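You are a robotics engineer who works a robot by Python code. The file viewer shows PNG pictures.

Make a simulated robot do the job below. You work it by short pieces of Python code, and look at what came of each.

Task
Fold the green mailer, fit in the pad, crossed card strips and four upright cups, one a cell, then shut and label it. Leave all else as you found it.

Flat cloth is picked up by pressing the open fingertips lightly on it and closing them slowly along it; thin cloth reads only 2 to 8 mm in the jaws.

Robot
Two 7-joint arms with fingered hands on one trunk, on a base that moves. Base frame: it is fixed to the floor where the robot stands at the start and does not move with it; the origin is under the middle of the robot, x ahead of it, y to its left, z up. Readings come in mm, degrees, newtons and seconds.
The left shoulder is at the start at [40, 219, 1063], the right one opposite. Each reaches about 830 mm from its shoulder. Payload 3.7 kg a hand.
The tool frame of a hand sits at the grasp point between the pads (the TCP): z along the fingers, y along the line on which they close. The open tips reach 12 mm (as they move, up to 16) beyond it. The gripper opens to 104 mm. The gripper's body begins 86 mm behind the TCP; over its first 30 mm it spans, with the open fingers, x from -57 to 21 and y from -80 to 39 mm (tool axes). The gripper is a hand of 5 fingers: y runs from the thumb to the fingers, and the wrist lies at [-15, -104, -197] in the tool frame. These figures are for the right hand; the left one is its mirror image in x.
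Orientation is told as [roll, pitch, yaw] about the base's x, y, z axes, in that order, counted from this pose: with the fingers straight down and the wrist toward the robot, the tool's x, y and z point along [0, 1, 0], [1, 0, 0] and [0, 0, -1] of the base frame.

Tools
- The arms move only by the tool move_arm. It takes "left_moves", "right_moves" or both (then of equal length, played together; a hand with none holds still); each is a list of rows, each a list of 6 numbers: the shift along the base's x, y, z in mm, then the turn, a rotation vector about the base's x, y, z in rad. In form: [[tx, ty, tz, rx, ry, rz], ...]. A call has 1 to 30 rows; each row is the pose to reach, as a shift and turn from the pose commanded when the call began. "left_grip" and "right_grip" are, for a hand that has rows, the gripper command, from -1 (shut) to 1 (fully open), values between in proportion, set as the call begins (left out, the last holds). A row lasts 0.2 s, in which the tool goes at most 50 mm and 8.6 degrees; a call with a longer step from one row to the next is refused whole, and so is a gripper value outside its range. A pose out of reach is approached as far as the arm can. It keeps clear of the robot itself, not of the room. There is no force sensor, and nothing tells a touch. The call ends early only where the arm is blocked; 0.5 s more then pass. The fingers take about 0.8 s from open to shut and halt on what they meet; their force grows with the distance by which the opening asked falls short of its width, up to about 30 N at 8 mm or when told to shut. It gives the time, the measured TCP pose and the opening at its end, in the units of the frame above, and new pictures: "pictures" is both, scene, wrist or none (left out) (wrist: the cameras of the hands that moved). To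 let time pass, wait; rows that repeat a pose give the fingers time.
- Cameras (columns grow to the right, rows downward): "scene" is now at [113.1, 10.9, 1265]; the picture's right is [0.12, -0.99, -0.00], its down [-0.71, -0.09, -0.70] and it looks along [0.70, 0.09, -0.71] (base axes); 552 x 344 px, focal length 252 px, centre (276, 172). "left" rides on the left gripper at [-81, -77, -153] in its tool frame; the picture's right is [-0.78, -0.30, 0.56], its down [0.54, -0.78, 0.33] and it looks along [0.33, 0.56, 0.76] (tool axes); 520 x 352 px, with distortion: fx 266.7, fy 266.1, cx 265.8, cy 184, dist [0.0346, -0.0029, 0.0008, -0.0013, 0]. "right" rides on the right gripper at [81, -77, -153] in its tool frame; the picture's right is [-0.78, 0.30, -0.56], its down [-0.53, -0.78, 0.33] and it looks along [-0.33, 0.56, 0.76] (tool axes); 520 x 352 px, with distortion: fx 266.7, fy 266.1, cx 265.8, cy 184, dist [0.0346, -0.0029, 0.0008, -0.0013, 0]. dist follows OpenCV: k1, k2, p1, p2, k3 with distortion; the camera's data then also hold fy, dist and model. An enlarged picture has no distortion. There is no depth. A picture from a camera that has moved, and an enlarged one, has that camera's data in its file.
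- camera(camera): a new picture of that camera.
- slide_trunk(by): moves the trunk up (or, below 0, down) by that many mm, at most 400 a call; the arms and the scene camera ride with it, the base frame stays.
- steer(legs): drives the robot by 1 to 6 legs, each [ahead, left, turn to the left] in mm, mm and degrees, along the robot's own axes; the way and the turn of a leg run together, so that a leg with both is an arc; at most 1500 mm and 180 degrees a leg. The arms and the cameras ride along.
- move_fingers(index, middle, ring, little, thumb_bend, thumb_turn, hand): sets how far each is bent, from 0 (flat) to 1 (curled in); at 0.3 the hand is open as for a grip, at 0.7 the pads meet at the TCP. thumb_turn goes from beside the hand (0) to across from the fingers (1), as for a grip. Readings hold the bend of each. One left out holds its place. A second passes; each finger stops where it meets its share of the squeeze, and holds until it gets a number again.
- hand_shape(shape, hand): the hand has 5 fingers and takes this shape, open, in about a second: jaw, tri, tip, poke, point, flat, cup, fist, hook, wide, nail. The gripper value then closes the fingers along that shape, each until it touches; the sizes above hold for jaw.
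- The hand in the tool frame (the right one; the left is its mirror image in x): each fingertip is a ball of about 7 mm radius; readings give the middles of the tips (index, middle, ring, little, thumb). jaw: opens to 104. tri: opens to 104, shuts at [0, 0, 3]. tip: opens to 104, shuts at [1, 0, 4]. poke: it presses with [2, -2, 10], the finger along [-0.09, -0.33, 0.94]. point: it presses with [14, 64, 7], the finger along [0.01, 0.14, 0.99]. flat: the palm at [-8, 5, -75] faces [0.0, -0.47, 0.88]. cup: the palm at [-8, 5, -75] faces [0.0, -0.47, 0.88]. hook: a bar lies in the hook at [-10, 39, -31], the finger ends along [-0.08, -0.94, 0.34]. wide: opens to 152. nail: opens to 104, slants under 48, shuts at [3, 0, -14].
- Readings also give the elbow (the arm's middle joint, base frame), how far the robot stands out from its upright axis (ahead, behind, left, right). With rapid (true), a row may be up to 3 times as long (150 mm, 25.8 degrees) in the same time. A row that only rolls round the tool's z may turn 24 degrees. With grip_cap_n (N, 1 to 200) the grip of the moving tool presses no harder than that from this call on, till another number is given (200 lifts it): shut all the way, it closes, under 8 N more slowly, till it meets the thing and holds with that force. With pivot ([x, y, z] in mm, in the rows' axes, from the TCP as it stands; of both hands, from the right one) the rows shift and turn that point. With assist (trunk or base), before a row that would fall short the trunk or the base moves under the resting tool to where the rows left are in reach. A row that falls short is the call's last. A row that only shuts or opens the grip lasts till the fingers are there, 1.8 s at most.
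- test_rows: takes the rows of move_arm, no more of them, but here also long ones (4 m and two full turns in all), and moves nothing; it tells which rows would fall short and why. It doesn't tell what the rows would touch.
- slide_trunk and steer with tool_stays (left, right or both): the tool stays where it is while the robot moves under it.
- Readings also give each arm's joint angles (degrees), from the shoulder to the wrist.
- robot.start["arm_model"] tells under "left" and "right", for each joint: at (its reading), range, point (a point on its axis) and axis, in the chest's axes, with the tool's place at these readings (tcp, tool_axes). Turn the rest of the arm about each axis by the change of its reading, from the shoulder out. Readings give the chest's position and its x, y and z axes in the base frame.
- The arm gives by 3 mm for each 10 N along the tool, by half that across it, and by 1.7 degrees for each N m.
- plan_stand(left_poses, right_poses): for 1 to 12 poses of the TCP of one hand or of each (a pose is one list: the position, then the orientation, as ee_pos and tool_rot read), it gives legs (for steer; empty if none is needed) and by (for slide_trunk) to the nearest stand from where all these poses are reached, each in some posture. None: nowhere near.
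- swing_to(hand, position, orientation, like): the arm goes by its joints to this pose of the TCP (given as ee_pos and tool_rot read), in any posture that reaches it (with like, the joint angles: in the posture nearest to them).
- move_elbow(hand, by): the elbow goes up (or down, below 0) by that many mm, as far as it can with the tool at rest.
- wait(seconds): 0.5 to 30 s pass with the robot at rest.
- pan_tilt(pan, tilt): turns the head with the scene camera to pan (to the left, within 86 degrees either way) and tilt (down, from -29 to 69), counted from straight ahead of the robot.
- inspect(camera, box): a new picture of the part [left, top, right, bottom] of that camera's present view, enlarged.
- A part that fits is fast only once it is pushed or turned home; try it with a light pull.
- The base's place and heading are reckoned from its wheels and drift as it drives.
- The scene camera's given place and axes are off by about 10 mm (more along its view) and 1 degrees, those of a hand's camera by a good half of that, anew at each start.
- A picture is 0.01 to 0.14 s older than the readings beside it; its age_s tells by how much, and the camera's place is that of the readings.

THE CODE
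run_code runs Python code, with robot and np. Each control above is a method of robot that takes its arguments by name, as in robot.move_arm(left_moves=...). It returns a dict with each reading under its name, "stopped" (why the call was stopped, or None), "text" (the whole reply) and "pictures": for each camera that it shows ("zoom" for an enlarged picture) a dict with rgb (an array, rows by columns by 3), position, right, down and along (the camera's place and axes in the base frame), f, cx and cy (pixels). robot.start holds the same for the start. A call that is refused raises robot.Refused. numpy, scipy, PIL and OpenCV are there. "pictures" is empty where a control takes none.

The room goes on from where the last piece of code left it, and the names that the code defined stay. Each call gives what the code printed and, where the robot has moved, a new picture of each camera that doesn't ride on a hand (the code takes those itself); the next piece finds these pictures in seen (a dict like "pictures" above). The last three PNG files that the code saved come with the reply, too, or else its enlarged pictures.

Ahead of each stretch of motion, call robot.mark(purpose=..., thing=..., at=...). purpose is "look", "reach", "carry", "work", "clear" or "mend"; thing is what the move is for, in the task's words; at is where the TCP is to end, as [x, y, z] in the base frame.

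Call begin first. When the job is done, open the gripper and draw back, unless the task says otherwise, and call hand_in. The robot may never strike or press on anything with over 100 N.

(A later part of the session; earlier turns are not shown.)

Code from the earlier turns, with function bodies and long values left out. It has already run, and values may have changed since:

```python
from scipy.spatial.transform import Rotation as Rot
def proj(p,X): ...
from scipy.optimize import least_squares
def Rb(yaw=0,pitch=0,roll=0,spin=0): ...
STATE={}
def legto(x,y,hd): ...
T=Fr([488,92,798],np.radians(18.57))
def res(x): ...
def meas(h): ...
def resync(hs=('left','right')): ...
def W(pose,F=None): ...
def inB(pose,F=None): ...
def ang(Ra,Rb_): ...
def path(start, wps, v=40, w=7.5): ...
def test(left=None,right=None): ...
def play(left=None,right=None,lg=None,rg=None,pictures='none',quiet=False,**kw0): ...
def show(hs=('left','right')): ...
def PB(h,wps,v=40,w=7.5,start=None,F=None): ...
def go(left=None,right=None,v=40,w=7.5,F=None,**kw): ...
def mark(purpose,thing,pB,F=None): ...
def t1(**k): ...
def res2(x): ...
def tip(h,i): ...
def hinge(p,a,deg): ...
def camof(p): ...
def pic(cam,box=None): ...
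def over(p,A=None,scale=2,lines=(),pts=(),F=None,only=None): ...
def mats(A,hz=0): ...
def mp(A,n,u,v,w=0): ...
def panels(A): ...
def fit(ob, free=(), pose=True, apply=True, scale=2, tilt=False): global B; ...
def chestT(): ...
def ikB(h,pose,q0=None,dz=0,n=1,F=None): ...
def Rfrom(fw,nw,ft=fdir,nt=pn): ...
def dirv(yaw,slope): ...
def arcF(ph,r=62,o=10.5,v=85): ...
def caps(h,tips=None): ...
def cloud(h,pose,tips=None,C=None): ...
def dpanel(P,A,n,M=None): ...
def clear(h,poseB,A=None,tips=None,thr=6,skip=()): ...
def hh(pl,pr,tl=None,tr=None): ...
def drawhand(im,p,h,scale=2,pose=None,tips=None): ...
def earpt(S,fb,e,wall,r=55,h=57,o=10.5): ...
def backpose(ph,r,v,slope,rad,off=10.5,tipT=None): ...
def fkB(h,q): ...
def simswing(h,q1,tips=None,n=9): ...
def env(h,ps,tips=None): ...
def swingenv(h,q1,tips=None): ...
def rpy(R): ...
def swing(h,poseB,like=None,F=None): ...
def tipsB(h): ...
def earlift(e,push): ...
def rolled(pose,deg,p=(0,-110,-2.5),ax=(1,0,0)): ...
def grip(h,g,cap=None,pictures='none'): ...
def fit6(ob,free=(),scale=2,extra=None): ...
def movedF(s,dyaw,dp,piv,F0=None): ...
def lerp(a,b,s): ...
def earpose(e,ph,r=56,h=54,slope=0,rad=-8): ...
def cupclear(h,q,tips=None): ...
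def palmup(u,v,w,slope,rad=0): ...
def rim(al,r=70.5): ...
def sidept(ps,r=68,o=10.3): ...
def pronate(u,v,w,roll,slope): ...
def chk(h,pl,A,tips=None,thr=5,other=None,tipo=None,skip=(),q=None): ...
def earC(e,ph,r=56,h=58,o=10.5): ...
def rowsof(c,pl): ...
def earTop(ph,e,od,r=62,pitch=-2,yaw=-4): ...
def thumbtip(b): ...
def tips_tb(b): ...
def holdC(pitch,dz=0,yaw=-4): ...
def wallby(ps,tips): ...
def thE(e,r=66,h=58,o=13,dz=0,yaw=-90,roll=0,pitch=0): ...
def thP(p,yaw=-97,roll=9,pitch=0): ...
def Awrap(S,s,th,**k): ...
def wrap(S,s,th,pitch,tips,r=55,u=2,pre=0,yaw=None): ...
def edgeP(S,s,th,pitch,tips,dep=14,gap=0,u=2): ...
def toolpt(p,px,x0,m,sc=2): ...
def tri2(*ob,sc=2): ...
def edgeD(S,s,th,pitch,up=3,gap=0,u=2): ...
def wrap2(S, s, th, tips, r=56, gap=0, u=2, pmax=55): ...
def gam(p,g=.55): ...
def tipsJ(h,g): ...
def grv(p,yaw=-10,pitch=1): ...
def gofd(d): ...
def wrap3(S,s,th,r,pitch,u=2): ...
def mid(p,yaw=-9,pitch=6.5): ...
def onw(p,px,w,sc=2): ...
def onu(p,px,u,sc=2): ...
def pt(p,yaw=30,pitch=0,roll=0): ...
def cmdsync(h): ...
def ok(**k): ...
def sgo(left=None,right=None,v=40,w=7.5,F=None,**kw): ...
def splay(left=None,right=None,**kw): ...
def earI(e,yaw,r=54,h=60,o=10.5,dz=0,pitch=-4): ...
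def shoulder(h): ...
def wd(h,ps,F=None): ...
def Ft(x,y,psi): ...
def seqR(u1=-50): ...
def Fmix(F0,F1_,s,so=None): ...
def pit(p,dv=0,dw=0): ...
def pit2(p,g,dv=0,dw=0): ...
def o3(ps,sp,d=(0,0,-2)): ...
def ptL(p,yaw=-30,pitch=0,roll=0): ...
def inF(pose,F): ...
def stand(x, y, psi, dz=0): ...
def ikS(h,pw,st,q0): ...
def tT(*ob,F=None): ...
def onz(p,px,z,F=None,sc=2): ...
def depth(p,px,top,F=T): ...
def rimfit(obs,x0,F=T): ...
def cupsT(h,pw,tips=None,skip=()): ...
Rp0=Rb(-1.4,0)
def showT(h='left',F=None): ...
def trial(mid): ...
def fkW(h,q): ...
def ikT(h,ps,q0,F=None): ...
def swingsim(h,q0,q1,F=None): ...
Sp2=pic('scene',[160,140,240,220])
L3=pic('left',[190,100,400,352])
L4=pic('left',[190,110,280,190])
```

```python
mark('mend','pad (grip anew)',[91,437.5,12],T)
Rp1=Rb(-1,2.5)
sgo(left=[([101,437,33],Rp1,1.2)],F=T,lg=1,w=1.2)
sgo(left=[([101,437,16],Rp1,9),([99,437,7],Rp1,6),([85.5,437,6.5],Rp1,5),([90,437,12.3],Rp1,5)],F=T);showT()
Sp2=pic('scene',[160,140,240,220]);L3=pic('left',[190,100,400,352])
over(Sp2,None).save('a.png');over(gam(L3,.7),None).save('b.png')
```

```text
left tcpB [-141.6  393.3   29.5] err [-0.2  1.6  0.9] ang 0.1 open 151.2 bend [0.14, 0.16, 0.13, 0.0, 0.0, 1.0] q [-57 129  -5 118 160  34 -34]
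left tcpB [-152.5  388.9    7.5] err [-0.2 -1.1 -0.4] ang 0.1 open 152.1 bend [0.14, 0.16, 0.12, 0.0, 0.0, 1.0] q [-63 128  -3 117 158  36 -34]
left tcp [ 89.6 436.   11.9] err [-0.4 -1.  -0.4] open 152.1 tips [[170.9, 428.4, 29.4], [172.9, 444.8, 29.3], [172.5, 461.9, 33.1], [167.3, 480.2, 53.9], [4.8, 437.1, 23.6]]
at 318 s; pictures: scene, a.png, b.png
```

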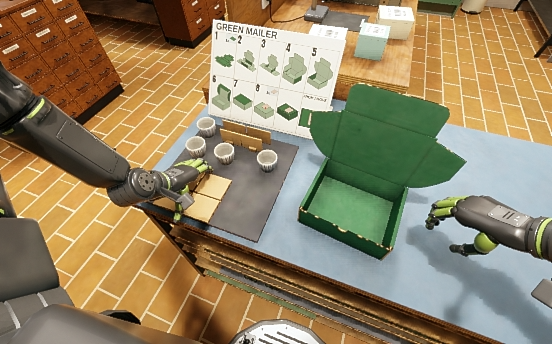

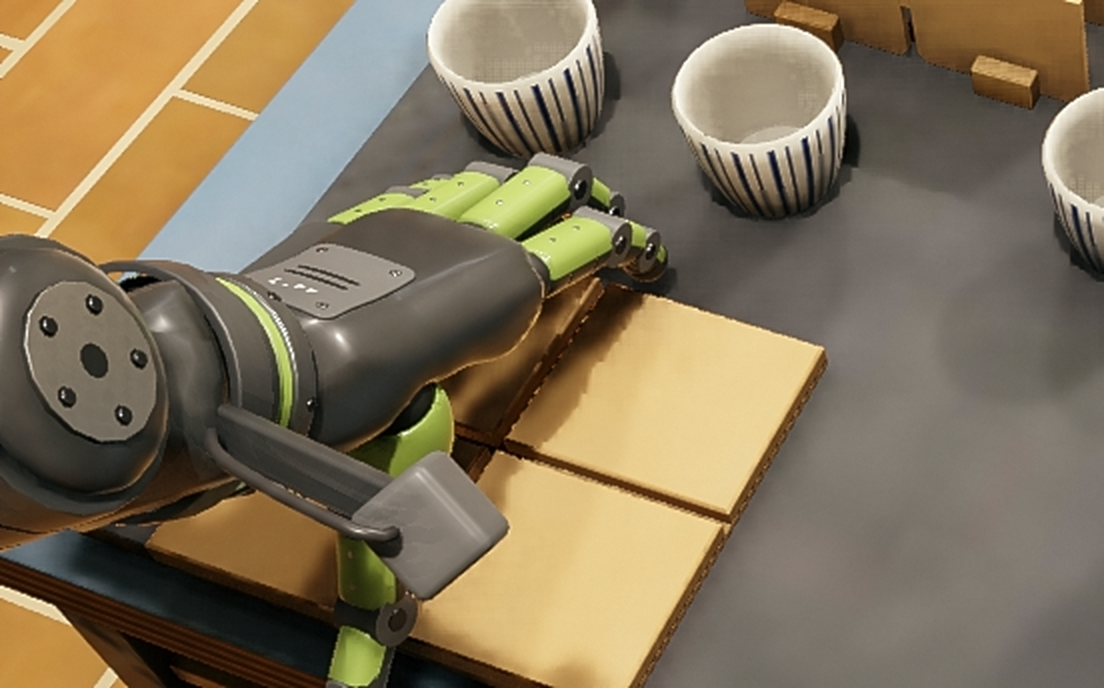

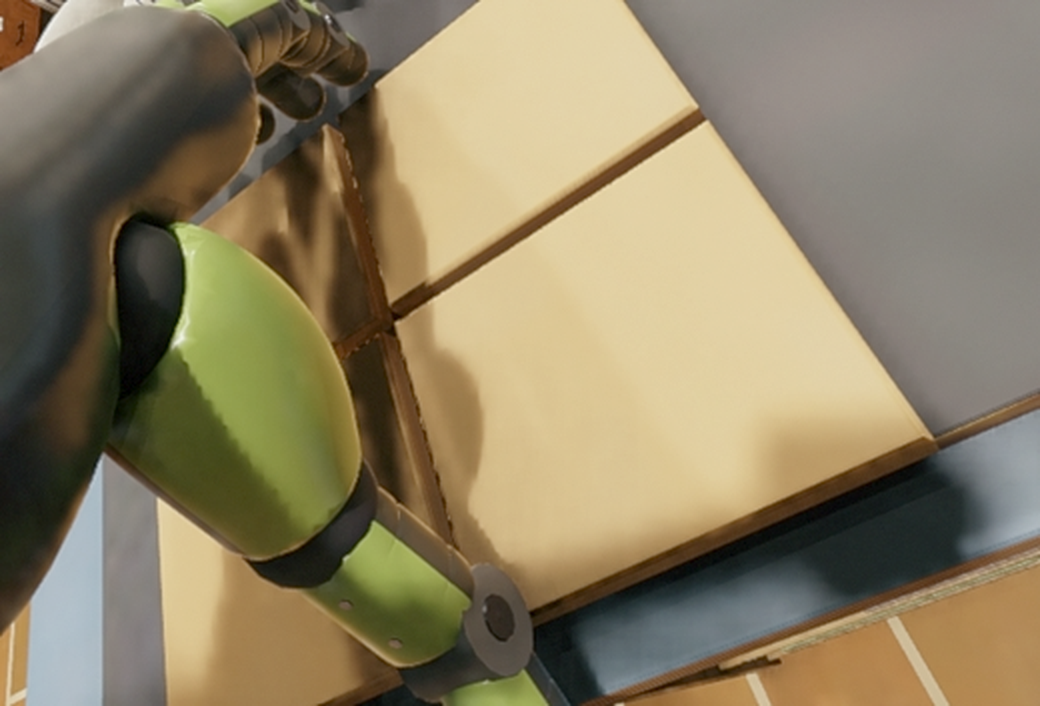

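```python
print([onz(L3,px,21).round(1) for px in [(932,436),(536,610),(391,318),(336,122),(702,113)]])
sgo(left=[([90,437.3,11.8],Rp1,.3)],F=T,lg=-1,grip_cap_n=5);showT()
Sp2=pic('scene',[160,150,240,230]);L3=pic('left',[190,100,400,352]);L4=pic('left',[190,110,280,190])
over(Sp2,None).save('a.png');over(gam(L3,.7),None).save('b.png');over(gam(L4,.5),None).save('c.png')
```

```text
[array([ 24.8, 360.1,  21. ]), array([ 26. , 429.4,  21. ]), array([ 95.3, 440.9,  21. ]), array([163.5, 440. ,  21. ]), array([ 94.5, 359.3,  21. ])]
left tcpB [-152.4  390.7    9.2] err [-0.1  0.4  1.8] ang 0.3 open 142.8 bend [0.19, 0.19, 0.18, 0.14, 0.0, 1.0] q [-63 128  -3 117 157  36 -34]
left tcp [ 90.  437.7  13.6] err [-0.   0.4  1.8] open 142.8 tips [[166.0, 429.8, 28.0], [167.4, 447.6, 25.5], [165.1, 464.3, 27.5], [158.1, 479.0, 46.5], [10.1, 439.4, 20.3]]
at 319 s; pictures: scene, a.png, b.png, c.png
```

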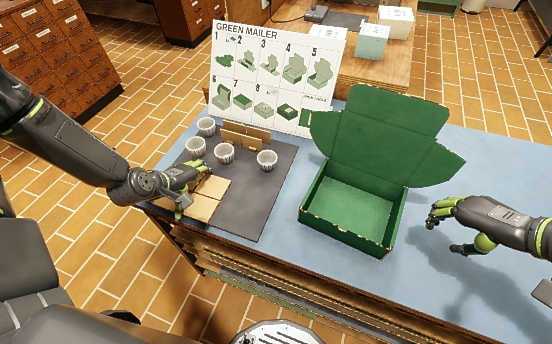

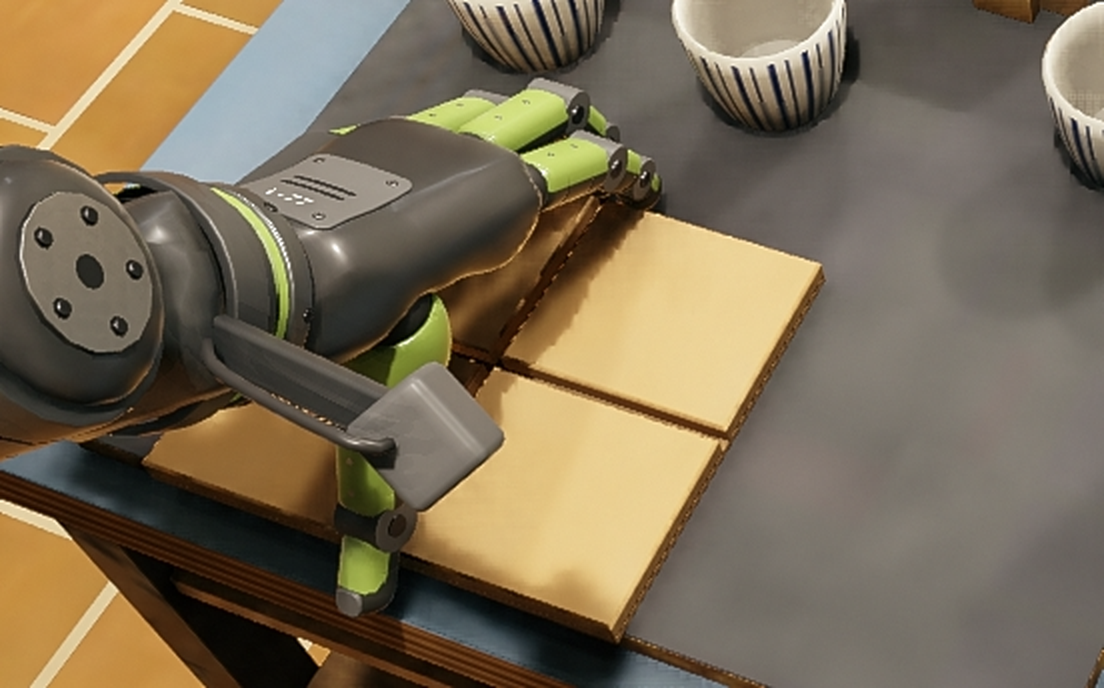

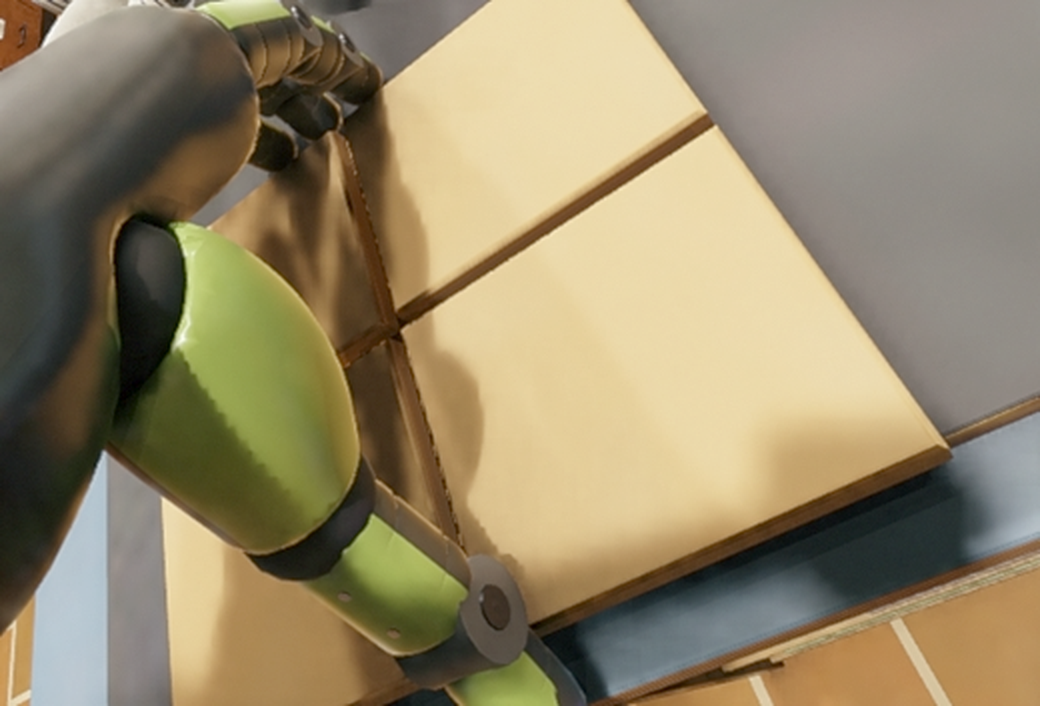

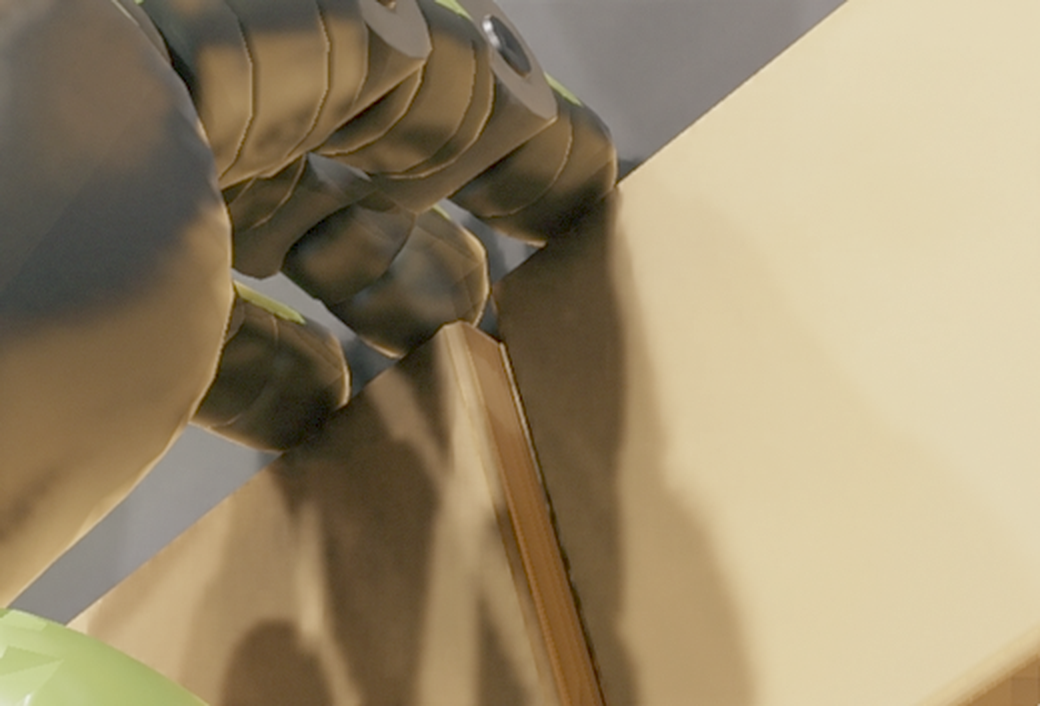

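```python
sgo(left=[([93,437.3,13.5],Rp1,3)],F=T,lg=.885,grip_cap_n=6)
sgo(left=[([97,437.3,12.5],Rp1,3),([97,437.3,8.5],Rp1,2.5),([90,437.3,8.5],Rp1,3)],F=T);showT()
Sp2=pic('scene',[160,150,240,230]);L3=pic('left',[190,100,400,352]);L4=pic('left',[190,110,280,190])
over(Sp2,None).save('a.png');over(gam(L3,.7),None).save('b.png');over(gam(L4,.5),None).save('c.png')
```

```text
left tcpB [-149.3  391.5    9.3] err [0.  0.8 0.2] ang 0.1 open 143.0 bend [0.18, 0.19, 0.18, 0.14, 0.0, 1.0] q [-63 128  -3 116 158  36 -34]
left tcpB [-149.8  392.4    6.3] err [2.4 2.1 2.2] ang 0.3 open 144.6 bend [0.17, 0.19, 0.17, 0.14, 0.0, 1.0] q [-63 128  -2 116 158  36 -33]
left tcp [ 92.7 439.   10.7] err [2.7 1.7 2.2] open 144.6 tips [[170.8, 432.0, 24.7], [171.5, 449.1, 23.4], [170.4, 465.8, 25.6], [161.1, 480.3, 43.1], [12.2, 440.3, 19.1]]
at 322 s; pictures: scene, a.png, b.png, c.png
```

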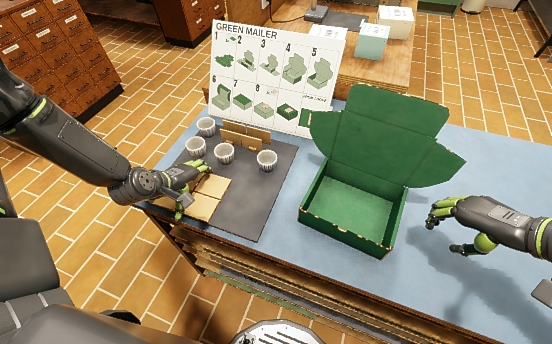

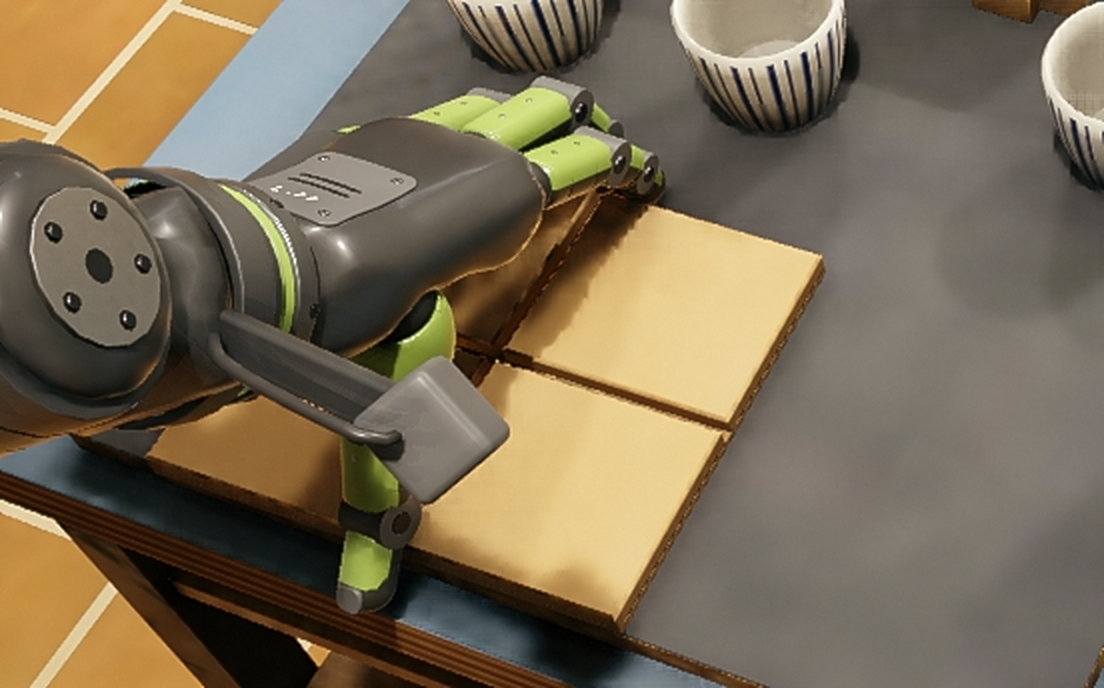

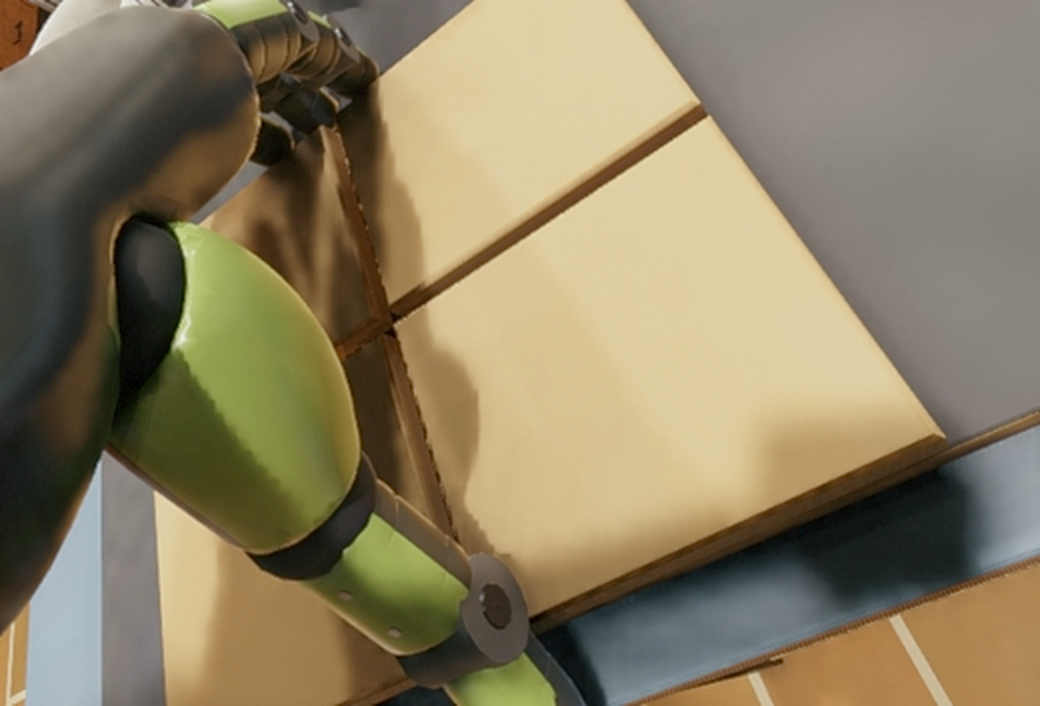

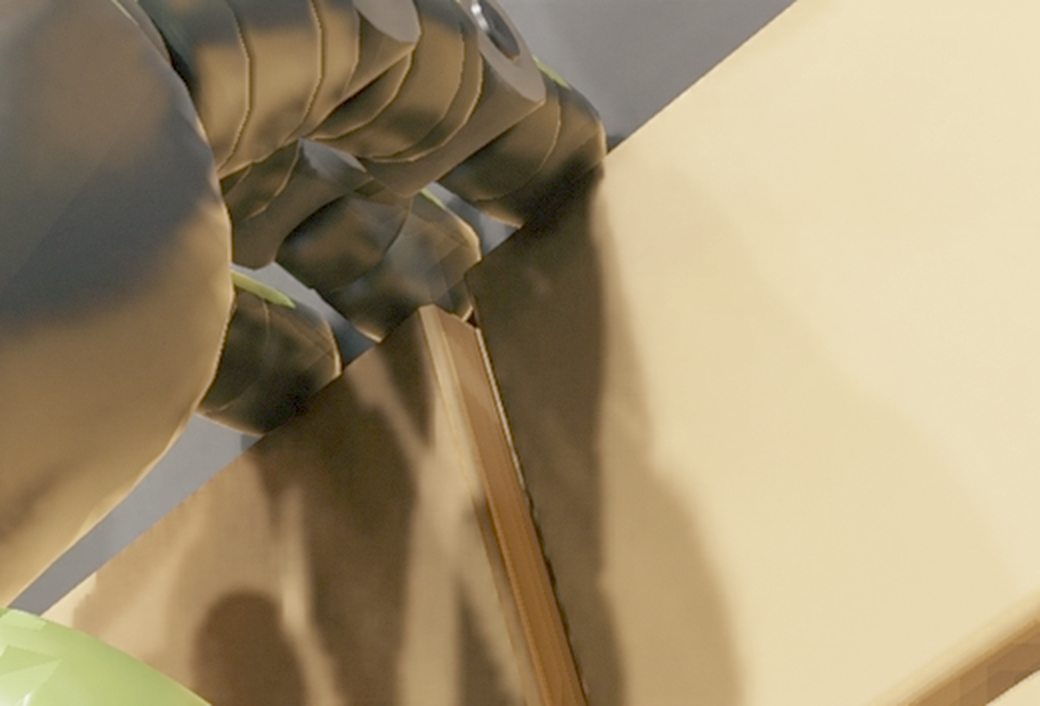

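```python
def padfit(obs,lines,x0,F=T,tilt=False):
    def pose(x): return Rot.from_euler('xyz',[x[4] if tilt else 0,x[5] if tilt else 0,x[3]],degrees=True).as_matrix(),x[:3]
    def rs(x):
        R,t=pose(x);r=[]
        for p,q,px in obs: r+=list(proj(p,F(R@np.array(q,float)+t))[0]-np.array(px)/2)
        for p,q0,q1,px in lines:
            a,b=proj(p,F(np.array([q0,q1],float)@R.T+t));d=(b-a)/np.linalg.norm(b-a);v=np.array(px)/2-a;r.append(d[0]*v[1]-d[1]*v[0])
        return np.r_[r,1e-3*(x-x0)]
    x0=np.array(x0,float);s=least_squares(rs,x0);print(s.x.round(1),np.abs(s.fun).max().round(1));return pose(s.x)
hx,hy=69.9,82.7
obs=[(L3,(-hx,-hy,0),(944,436)),(L3,(0,0,0),(390,319)),(L3,(2,-hy,0),(698,103)),(L3,(-2,-hy,0),(708,117)),(L4,(hx,2,0),(425,305)),(L4,(hx,-2,0),(467,272))]
lines=[(L3,(-hx,hy,0),(hx,hy,0),(155,495)),(L3,(-hx,hy,0),(hx,hy,0),(171,704)),(L3,(hx,-hy,0),(hx,hy,0),(472,1)),(L3,(-hx,-hy,0),(hx,-hy,0),(627,1)),(L3,(-hx,-hy,0),(-hx,hy,0),(535,617))]
R_,t_=padfit(obs,lines,[95,441,21,-1,0,0]);padfit(obs,lines,[95,441,21,-1,0,0],tilt=True)
p,R=meas('left');tipsW=p+np.array(STATE['left_fingertips'])@R.T
def ball(c,r=7):
    d=c-np.array(L4['position']);d/=np.linalg.norm(d);a=np.cross(d,[0,0,1]);a/=np.linalg.norm(a);b=np.cross(d,a);return [c+r*(a*np.cos(t)+b*np.sin(t)) for t in np.linspace(0,2*np.pi,17)]
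over(gam(L4,.5),None,lines=[ball(c) for c in tipsW]).save('c.png');over(gam(Sp2,.7),None,lines=[ball(c) for c in tipsW]).save('a.png')
```

```text
[ 97.4 442.9  21.   -0.2   0.    0. ] 3.1
[ 97.5 442.9  20.7  -0.2   0.2  -0.3] 2.7
at 322 s; pictures: c.png, a.png
```

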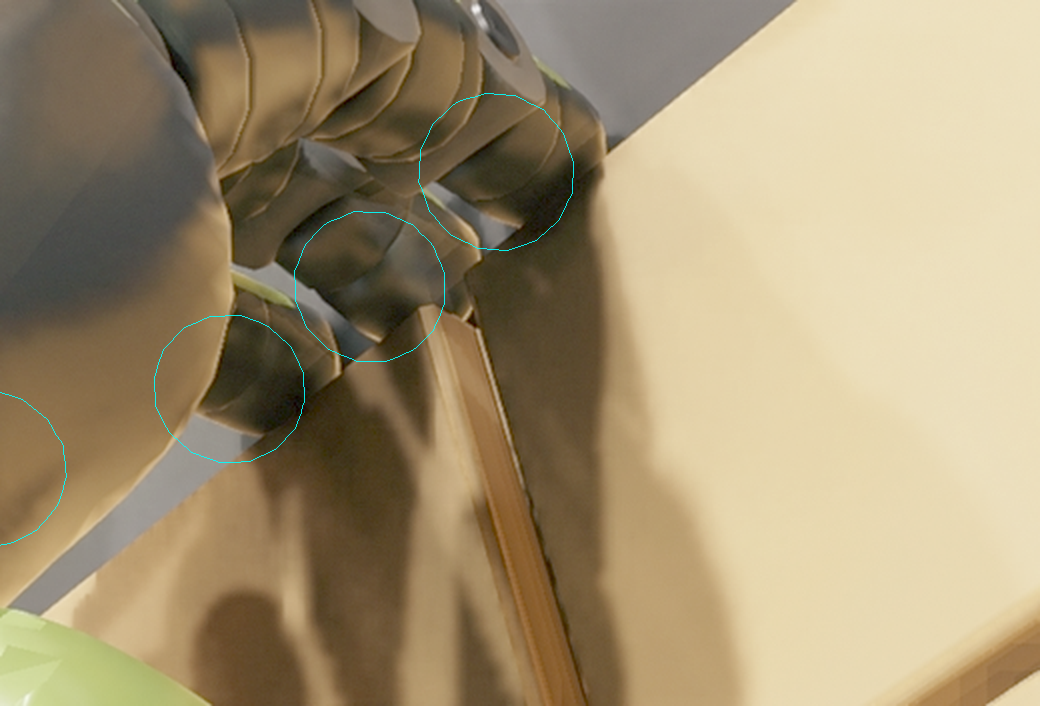

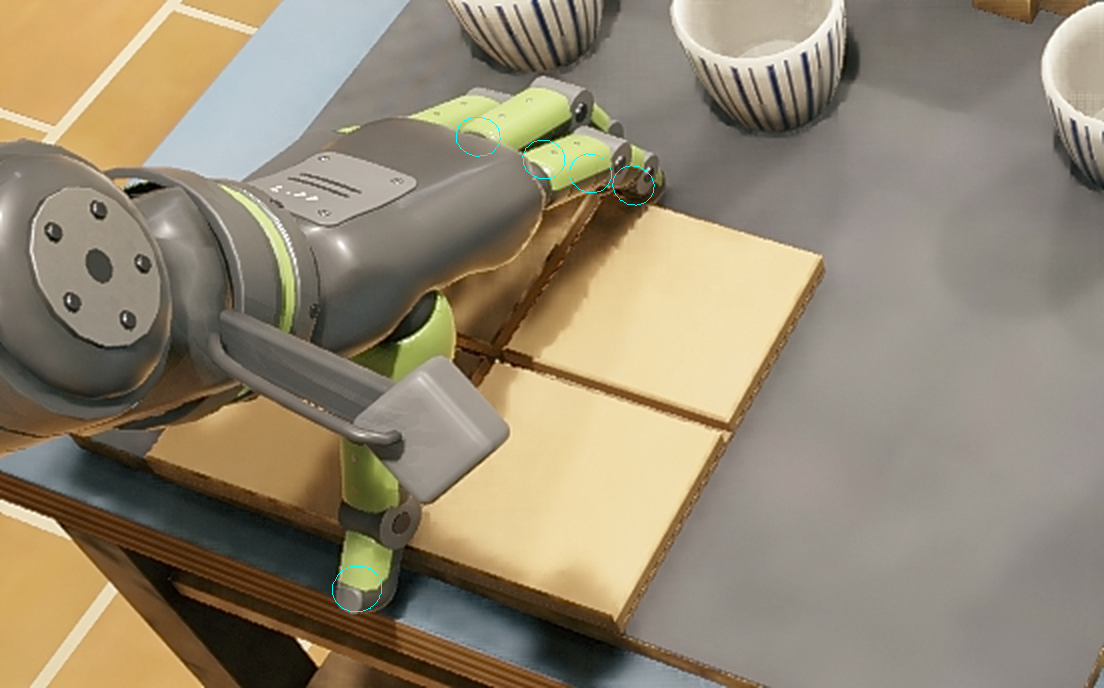

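```python
sgo(left=[([89,437.3,10],Rp1,2),([85.5,437.3,10.4],Rp1,2.5)],F=T);showT()
sgo(left=[([85.5,437.3,11.6],Rp1,.7)],F=T,lg=.6,grip_cap_n=6);showT()
Sp2=pic('scene',[160,150,240,230]);L3=pic('left',[190,100,400,352]);L4=pic('left',[190,110,280,190])
over(Sp2,None).save('a.png');over(gam(L3,.7),None).save('b.png');over(gam(L4,.5),None).save('c.png')
```

```text
left tcpB [-153.7  389.6    7.8] err [3.1 0.  1.8] ang 0.1 open 142.2 bend [0.18, 0.19, 0.18, 0.14, 0.0, 1.0] q [-63 128  -3 117 157  36 -34]
left tcp [ 88.5 436.9  12.2] err [ 3.  -0.4  1.8] open 142.2 tips [[165.2, 429.7, 25.0], [166.0, 446.3, 24.1], [165.1, 463.1, 26.6], [156.7, 478.3, 44.7], [8.7, 437.2, 19.9]]
left tcpB [-155.8  390.6    7.6] err [0.9 1.  0.4] ang 0.2 open 141.0 bend [0.18, 0.19, 0.18, 0.16, 0.0, 1.0] q [-62 127  -4 117 157  36 -34]
left tcp [ 86.5 438.2  12. ] err [1.  0.9 0.4] open 141.0 tips [[163.1, 429.8, 24.8], [164.0, 447.6, 23.9], [163.1, 464.4, 26.3], [154.2, 479.9, 42.9], [7.6, 438.6, 18.1]]
at 324 s; pictures: scene, a.png, b.png, c.png
```

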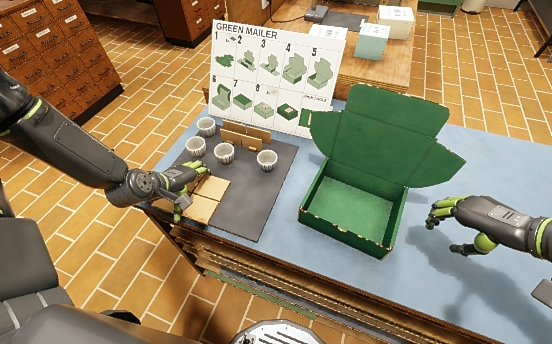

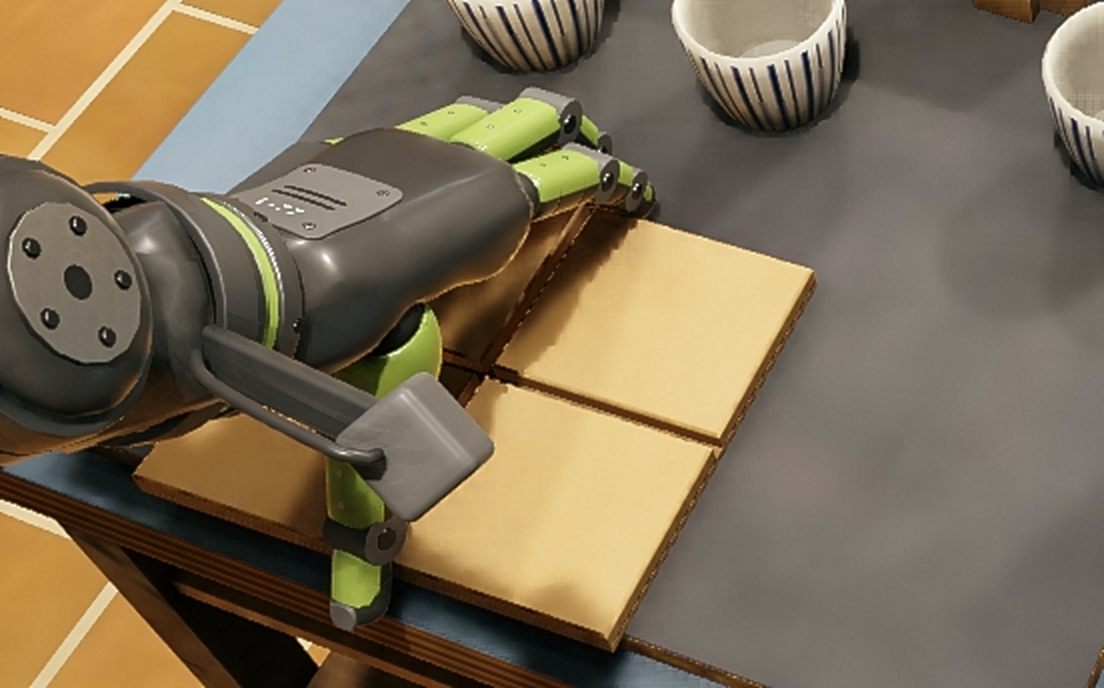

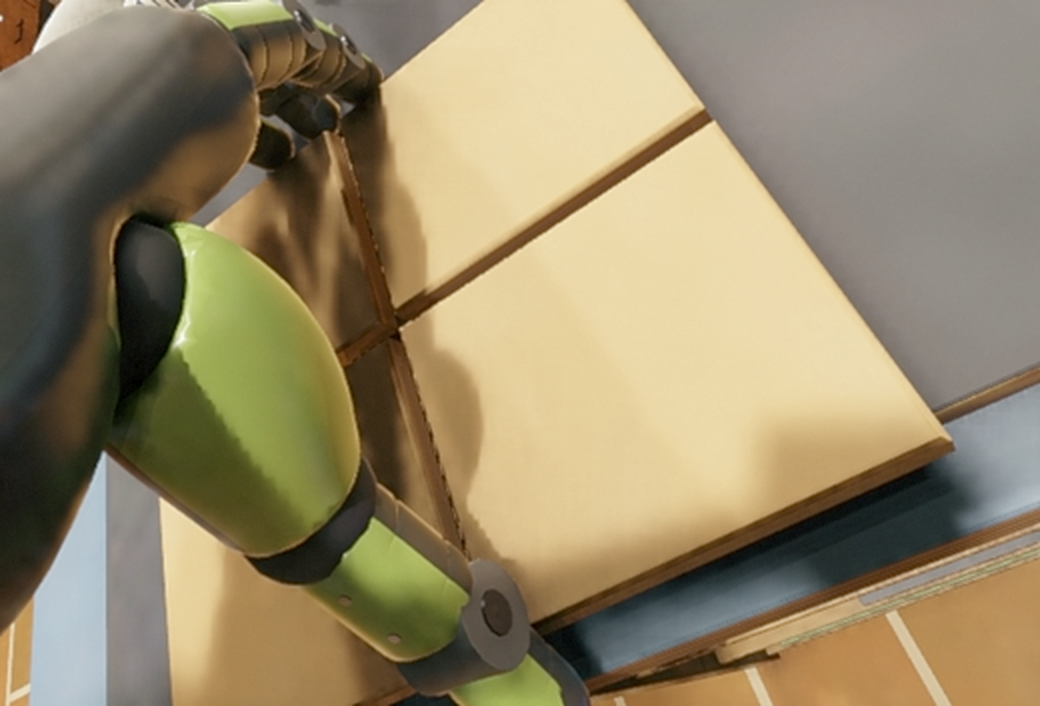

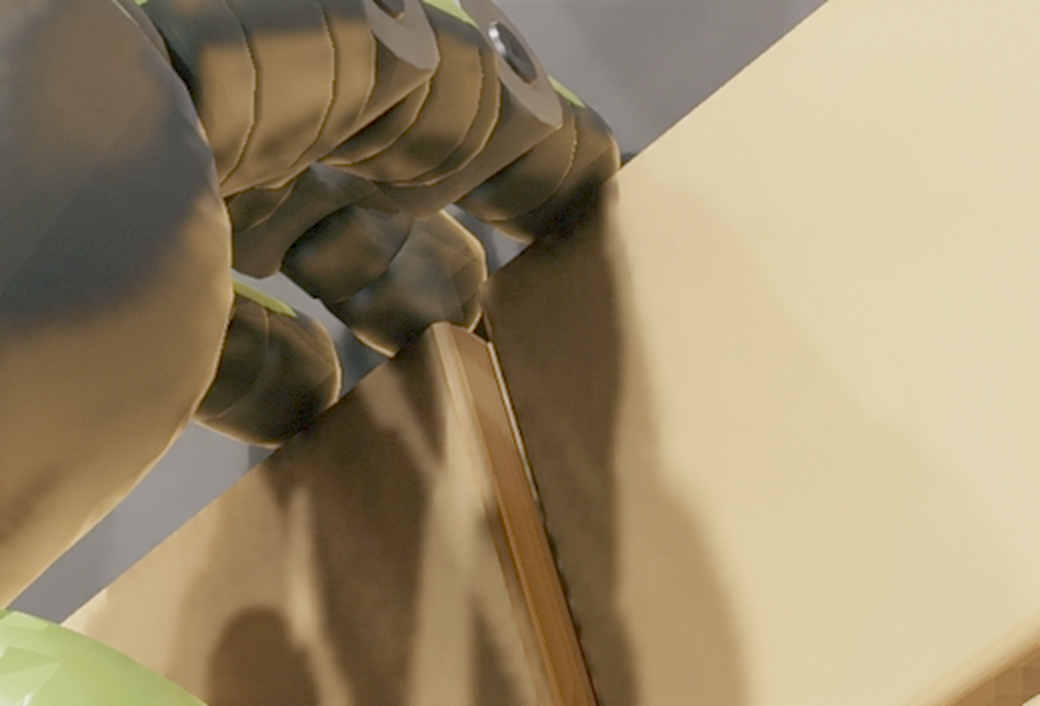

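```python
mark('carry','pad',[0,0,8])
sgo(left=[([85.5,437.3,15],Rp1,2),([86,437,27],Rp1,6)],F=T);showT()
Sp2=pic('scene',[160,150,240,230]);L3=pic('left',[190,100,400,352]);L4=pic('left',[190,110,280,190])
over(Sp2,None).save('a.png');over(gam(L3,.7),None).save('b.png');over(gam(L4,.5),None).save('c.png')
```

```text
left tcpB [-156.1  390.6   22. ] err [ 0.1  1.3 -0.6] ang 0.2 open 132.9 bend [0.23, 0.22, 0.21, 0.19, 0.0, 1.0] q [-58 128  -6 119 158  36 -34]
left tcp [ 86.3 438.2  26.4] err [ 0.3  1.2 -0.6] open 132.9 tips [[157.7, 430.1, 34.5], [160.3, 448.3, 34.9], [159.2, 464.9, 37.6], [151.5, 479.8, 54.4], [12.2, 440.3, 29.6]]
at 325 s; pictures: scene, a.png, b.png, c.png
```

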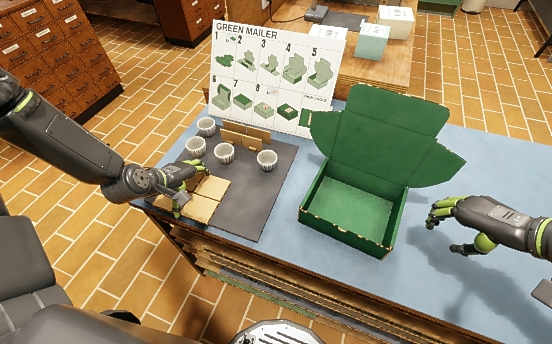

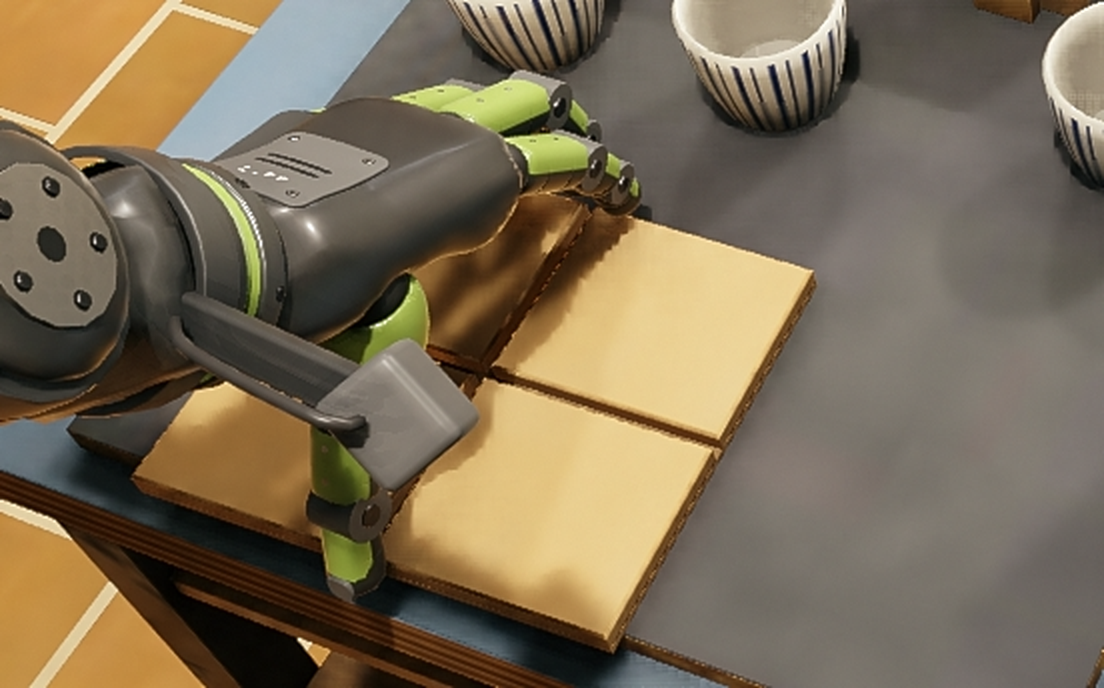

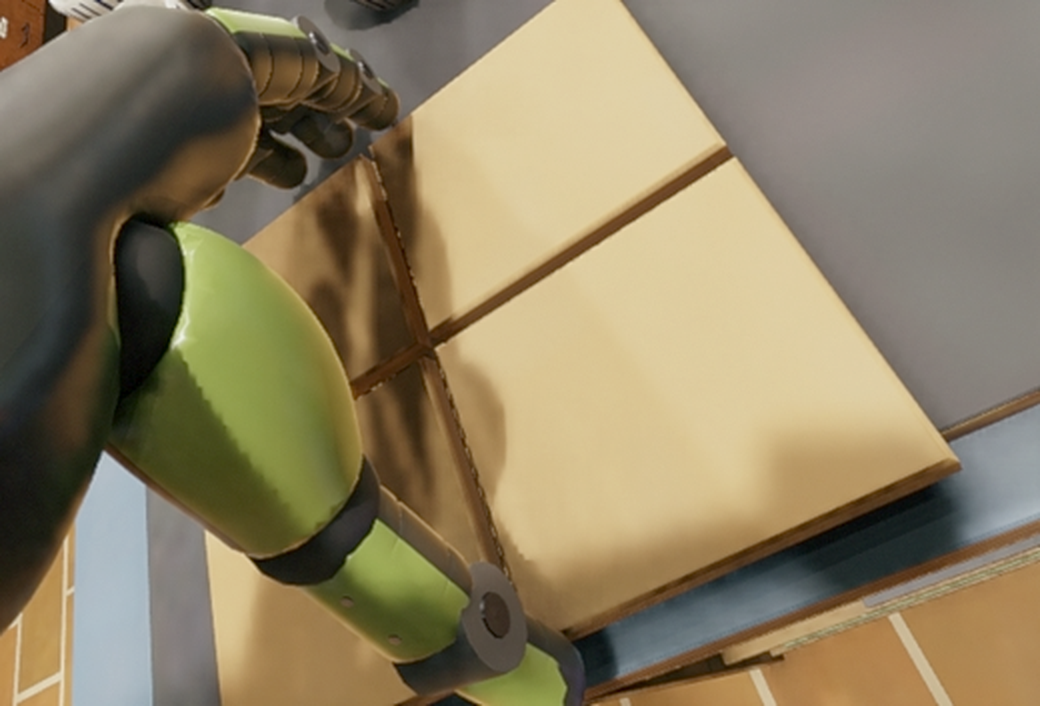

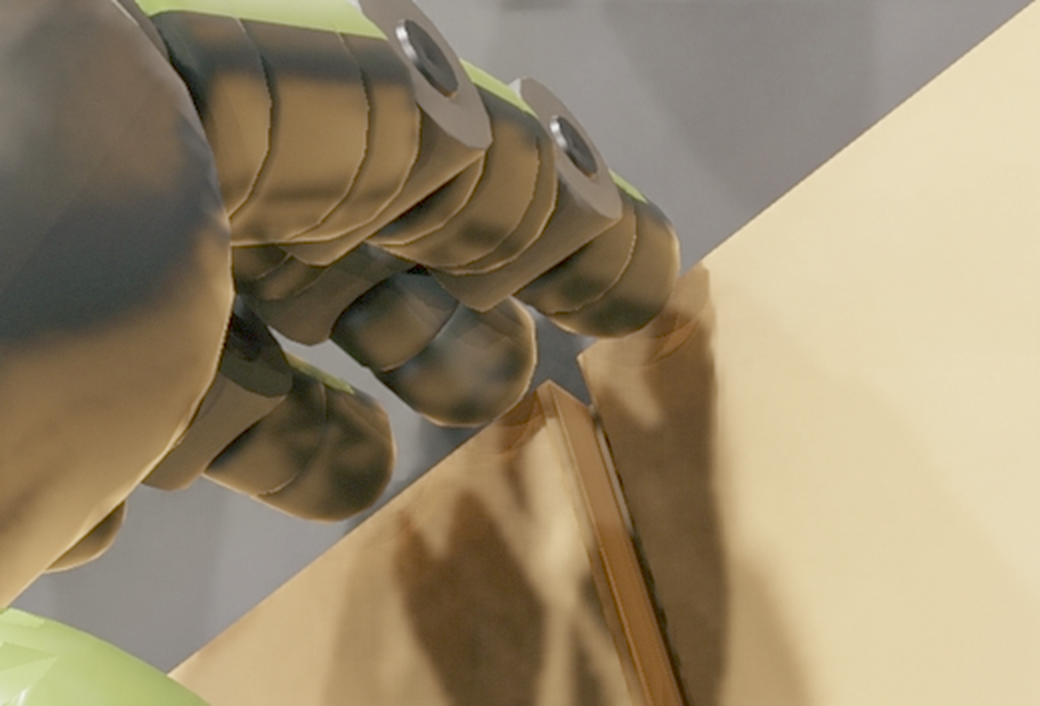

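```python
mark('mend','pad (grip anew)',[88,437.3,11],T)
sgo(left=[([90,437.3,26],Rp1,1.5)],F=T,lg=.91,grip_cap_n=200);showT()
sgo(left=[([91.5,437.3,16],Rp1,6),([91.5,437.3,8.3],Rp1,3)],F=T);showT()
L4=pic('left',[190,110,280,190]);Sp2=pic('scene',[160,150,240,230]);over(gam(L4,.5),None).save('c.png');over(Sp2,None).save('a.png')
```

```text
left tcpB [-152.1  390.    21.7] err [ 0.2 -0.2  0.1] ang 0.2 open 146.9 bend [0.17, 0.18, 0.15, 0.02, 0.0, 1.0] q [-59 128  -5 118 158  35 -34]
left tcp [ 90.2 437.   26.1] err [ 0.2 -0.3  0.1] open 146.9 tips [[168.3, 429.1, 41.4], [170.4, 446.4, 40.0], [169.4, 463.1, 43.6], [163.7, 480.3, 64.4], [10.2, 439.0, 34.5]]
left tcpB [-149.5  391.9    4.4] err [1.3 1.4 0.5] ang 0.2 open 145.5 bend [0.16, 0.18, 0.15, 0.03, 0.0, 1.0] q [-64 128  -2 116 157  36 -33]
left tcp [ 93.  438.5   8.8] err [1.5 1.2 0.5] open 145.5 tips [[172.5, 431.0, 23.1], [173.3, 448.1, 23.7], [173.8, 465.1, 26.5], [168.4, 482.0, 46.3], [10.3, 440.2, 18.3]]
at 328 s; pictures: scene, c.png, a.png
```

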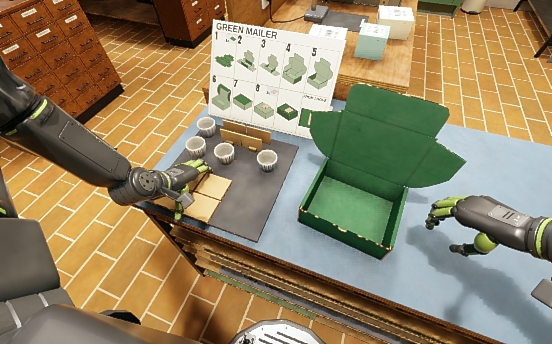

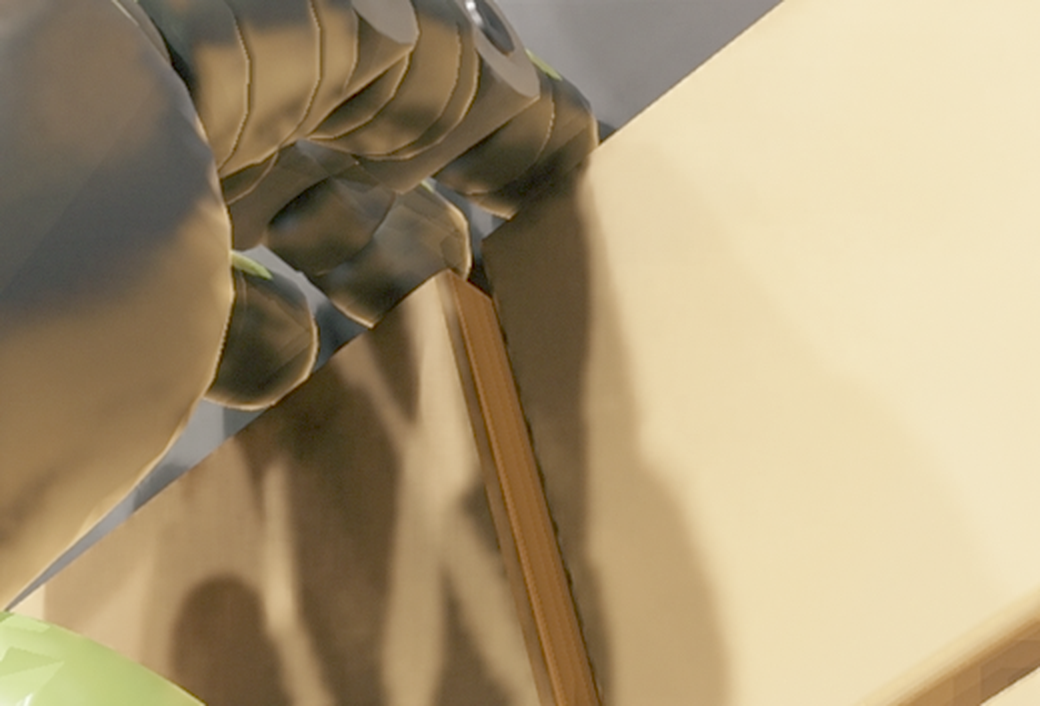

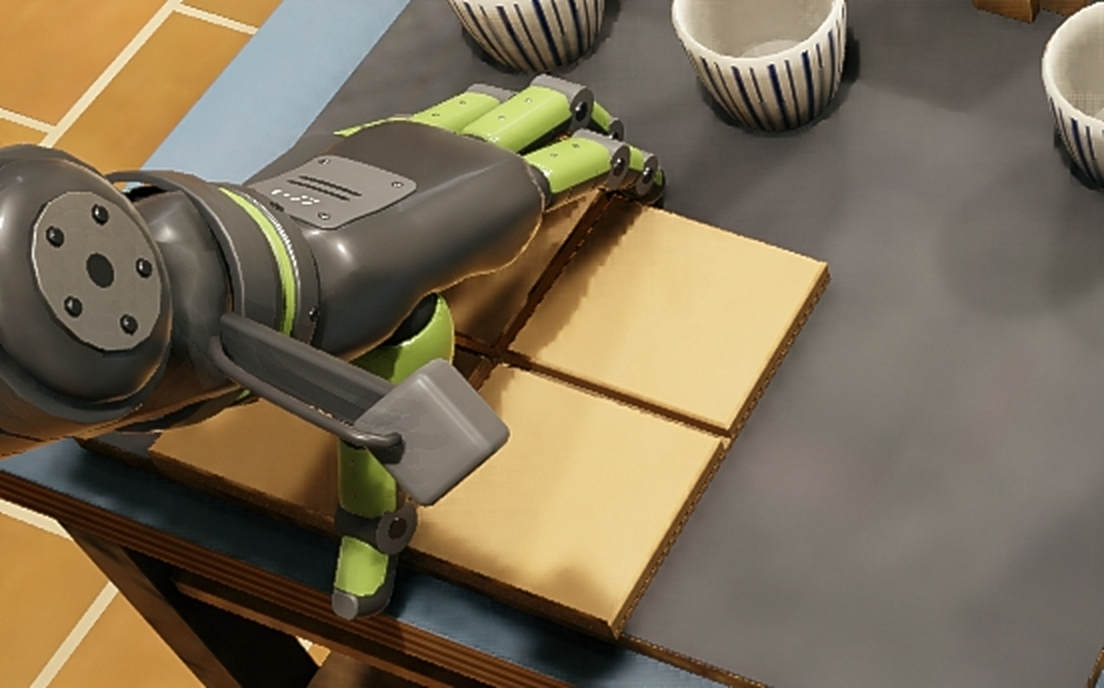

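```python
L3=pic('left',[190,100,400,352]);St=pic('scene',[165,195,205,230]);Sf=pic('scene',[190,152,230,182])
over(gam(L3,.6),None).save('b.png');over(gam(St,.55),None).save('a.png');over(gam(Sf,.55),None).save('c.png')
```

```text
at 328 s; pictures: b.png, a.png, c.png
```

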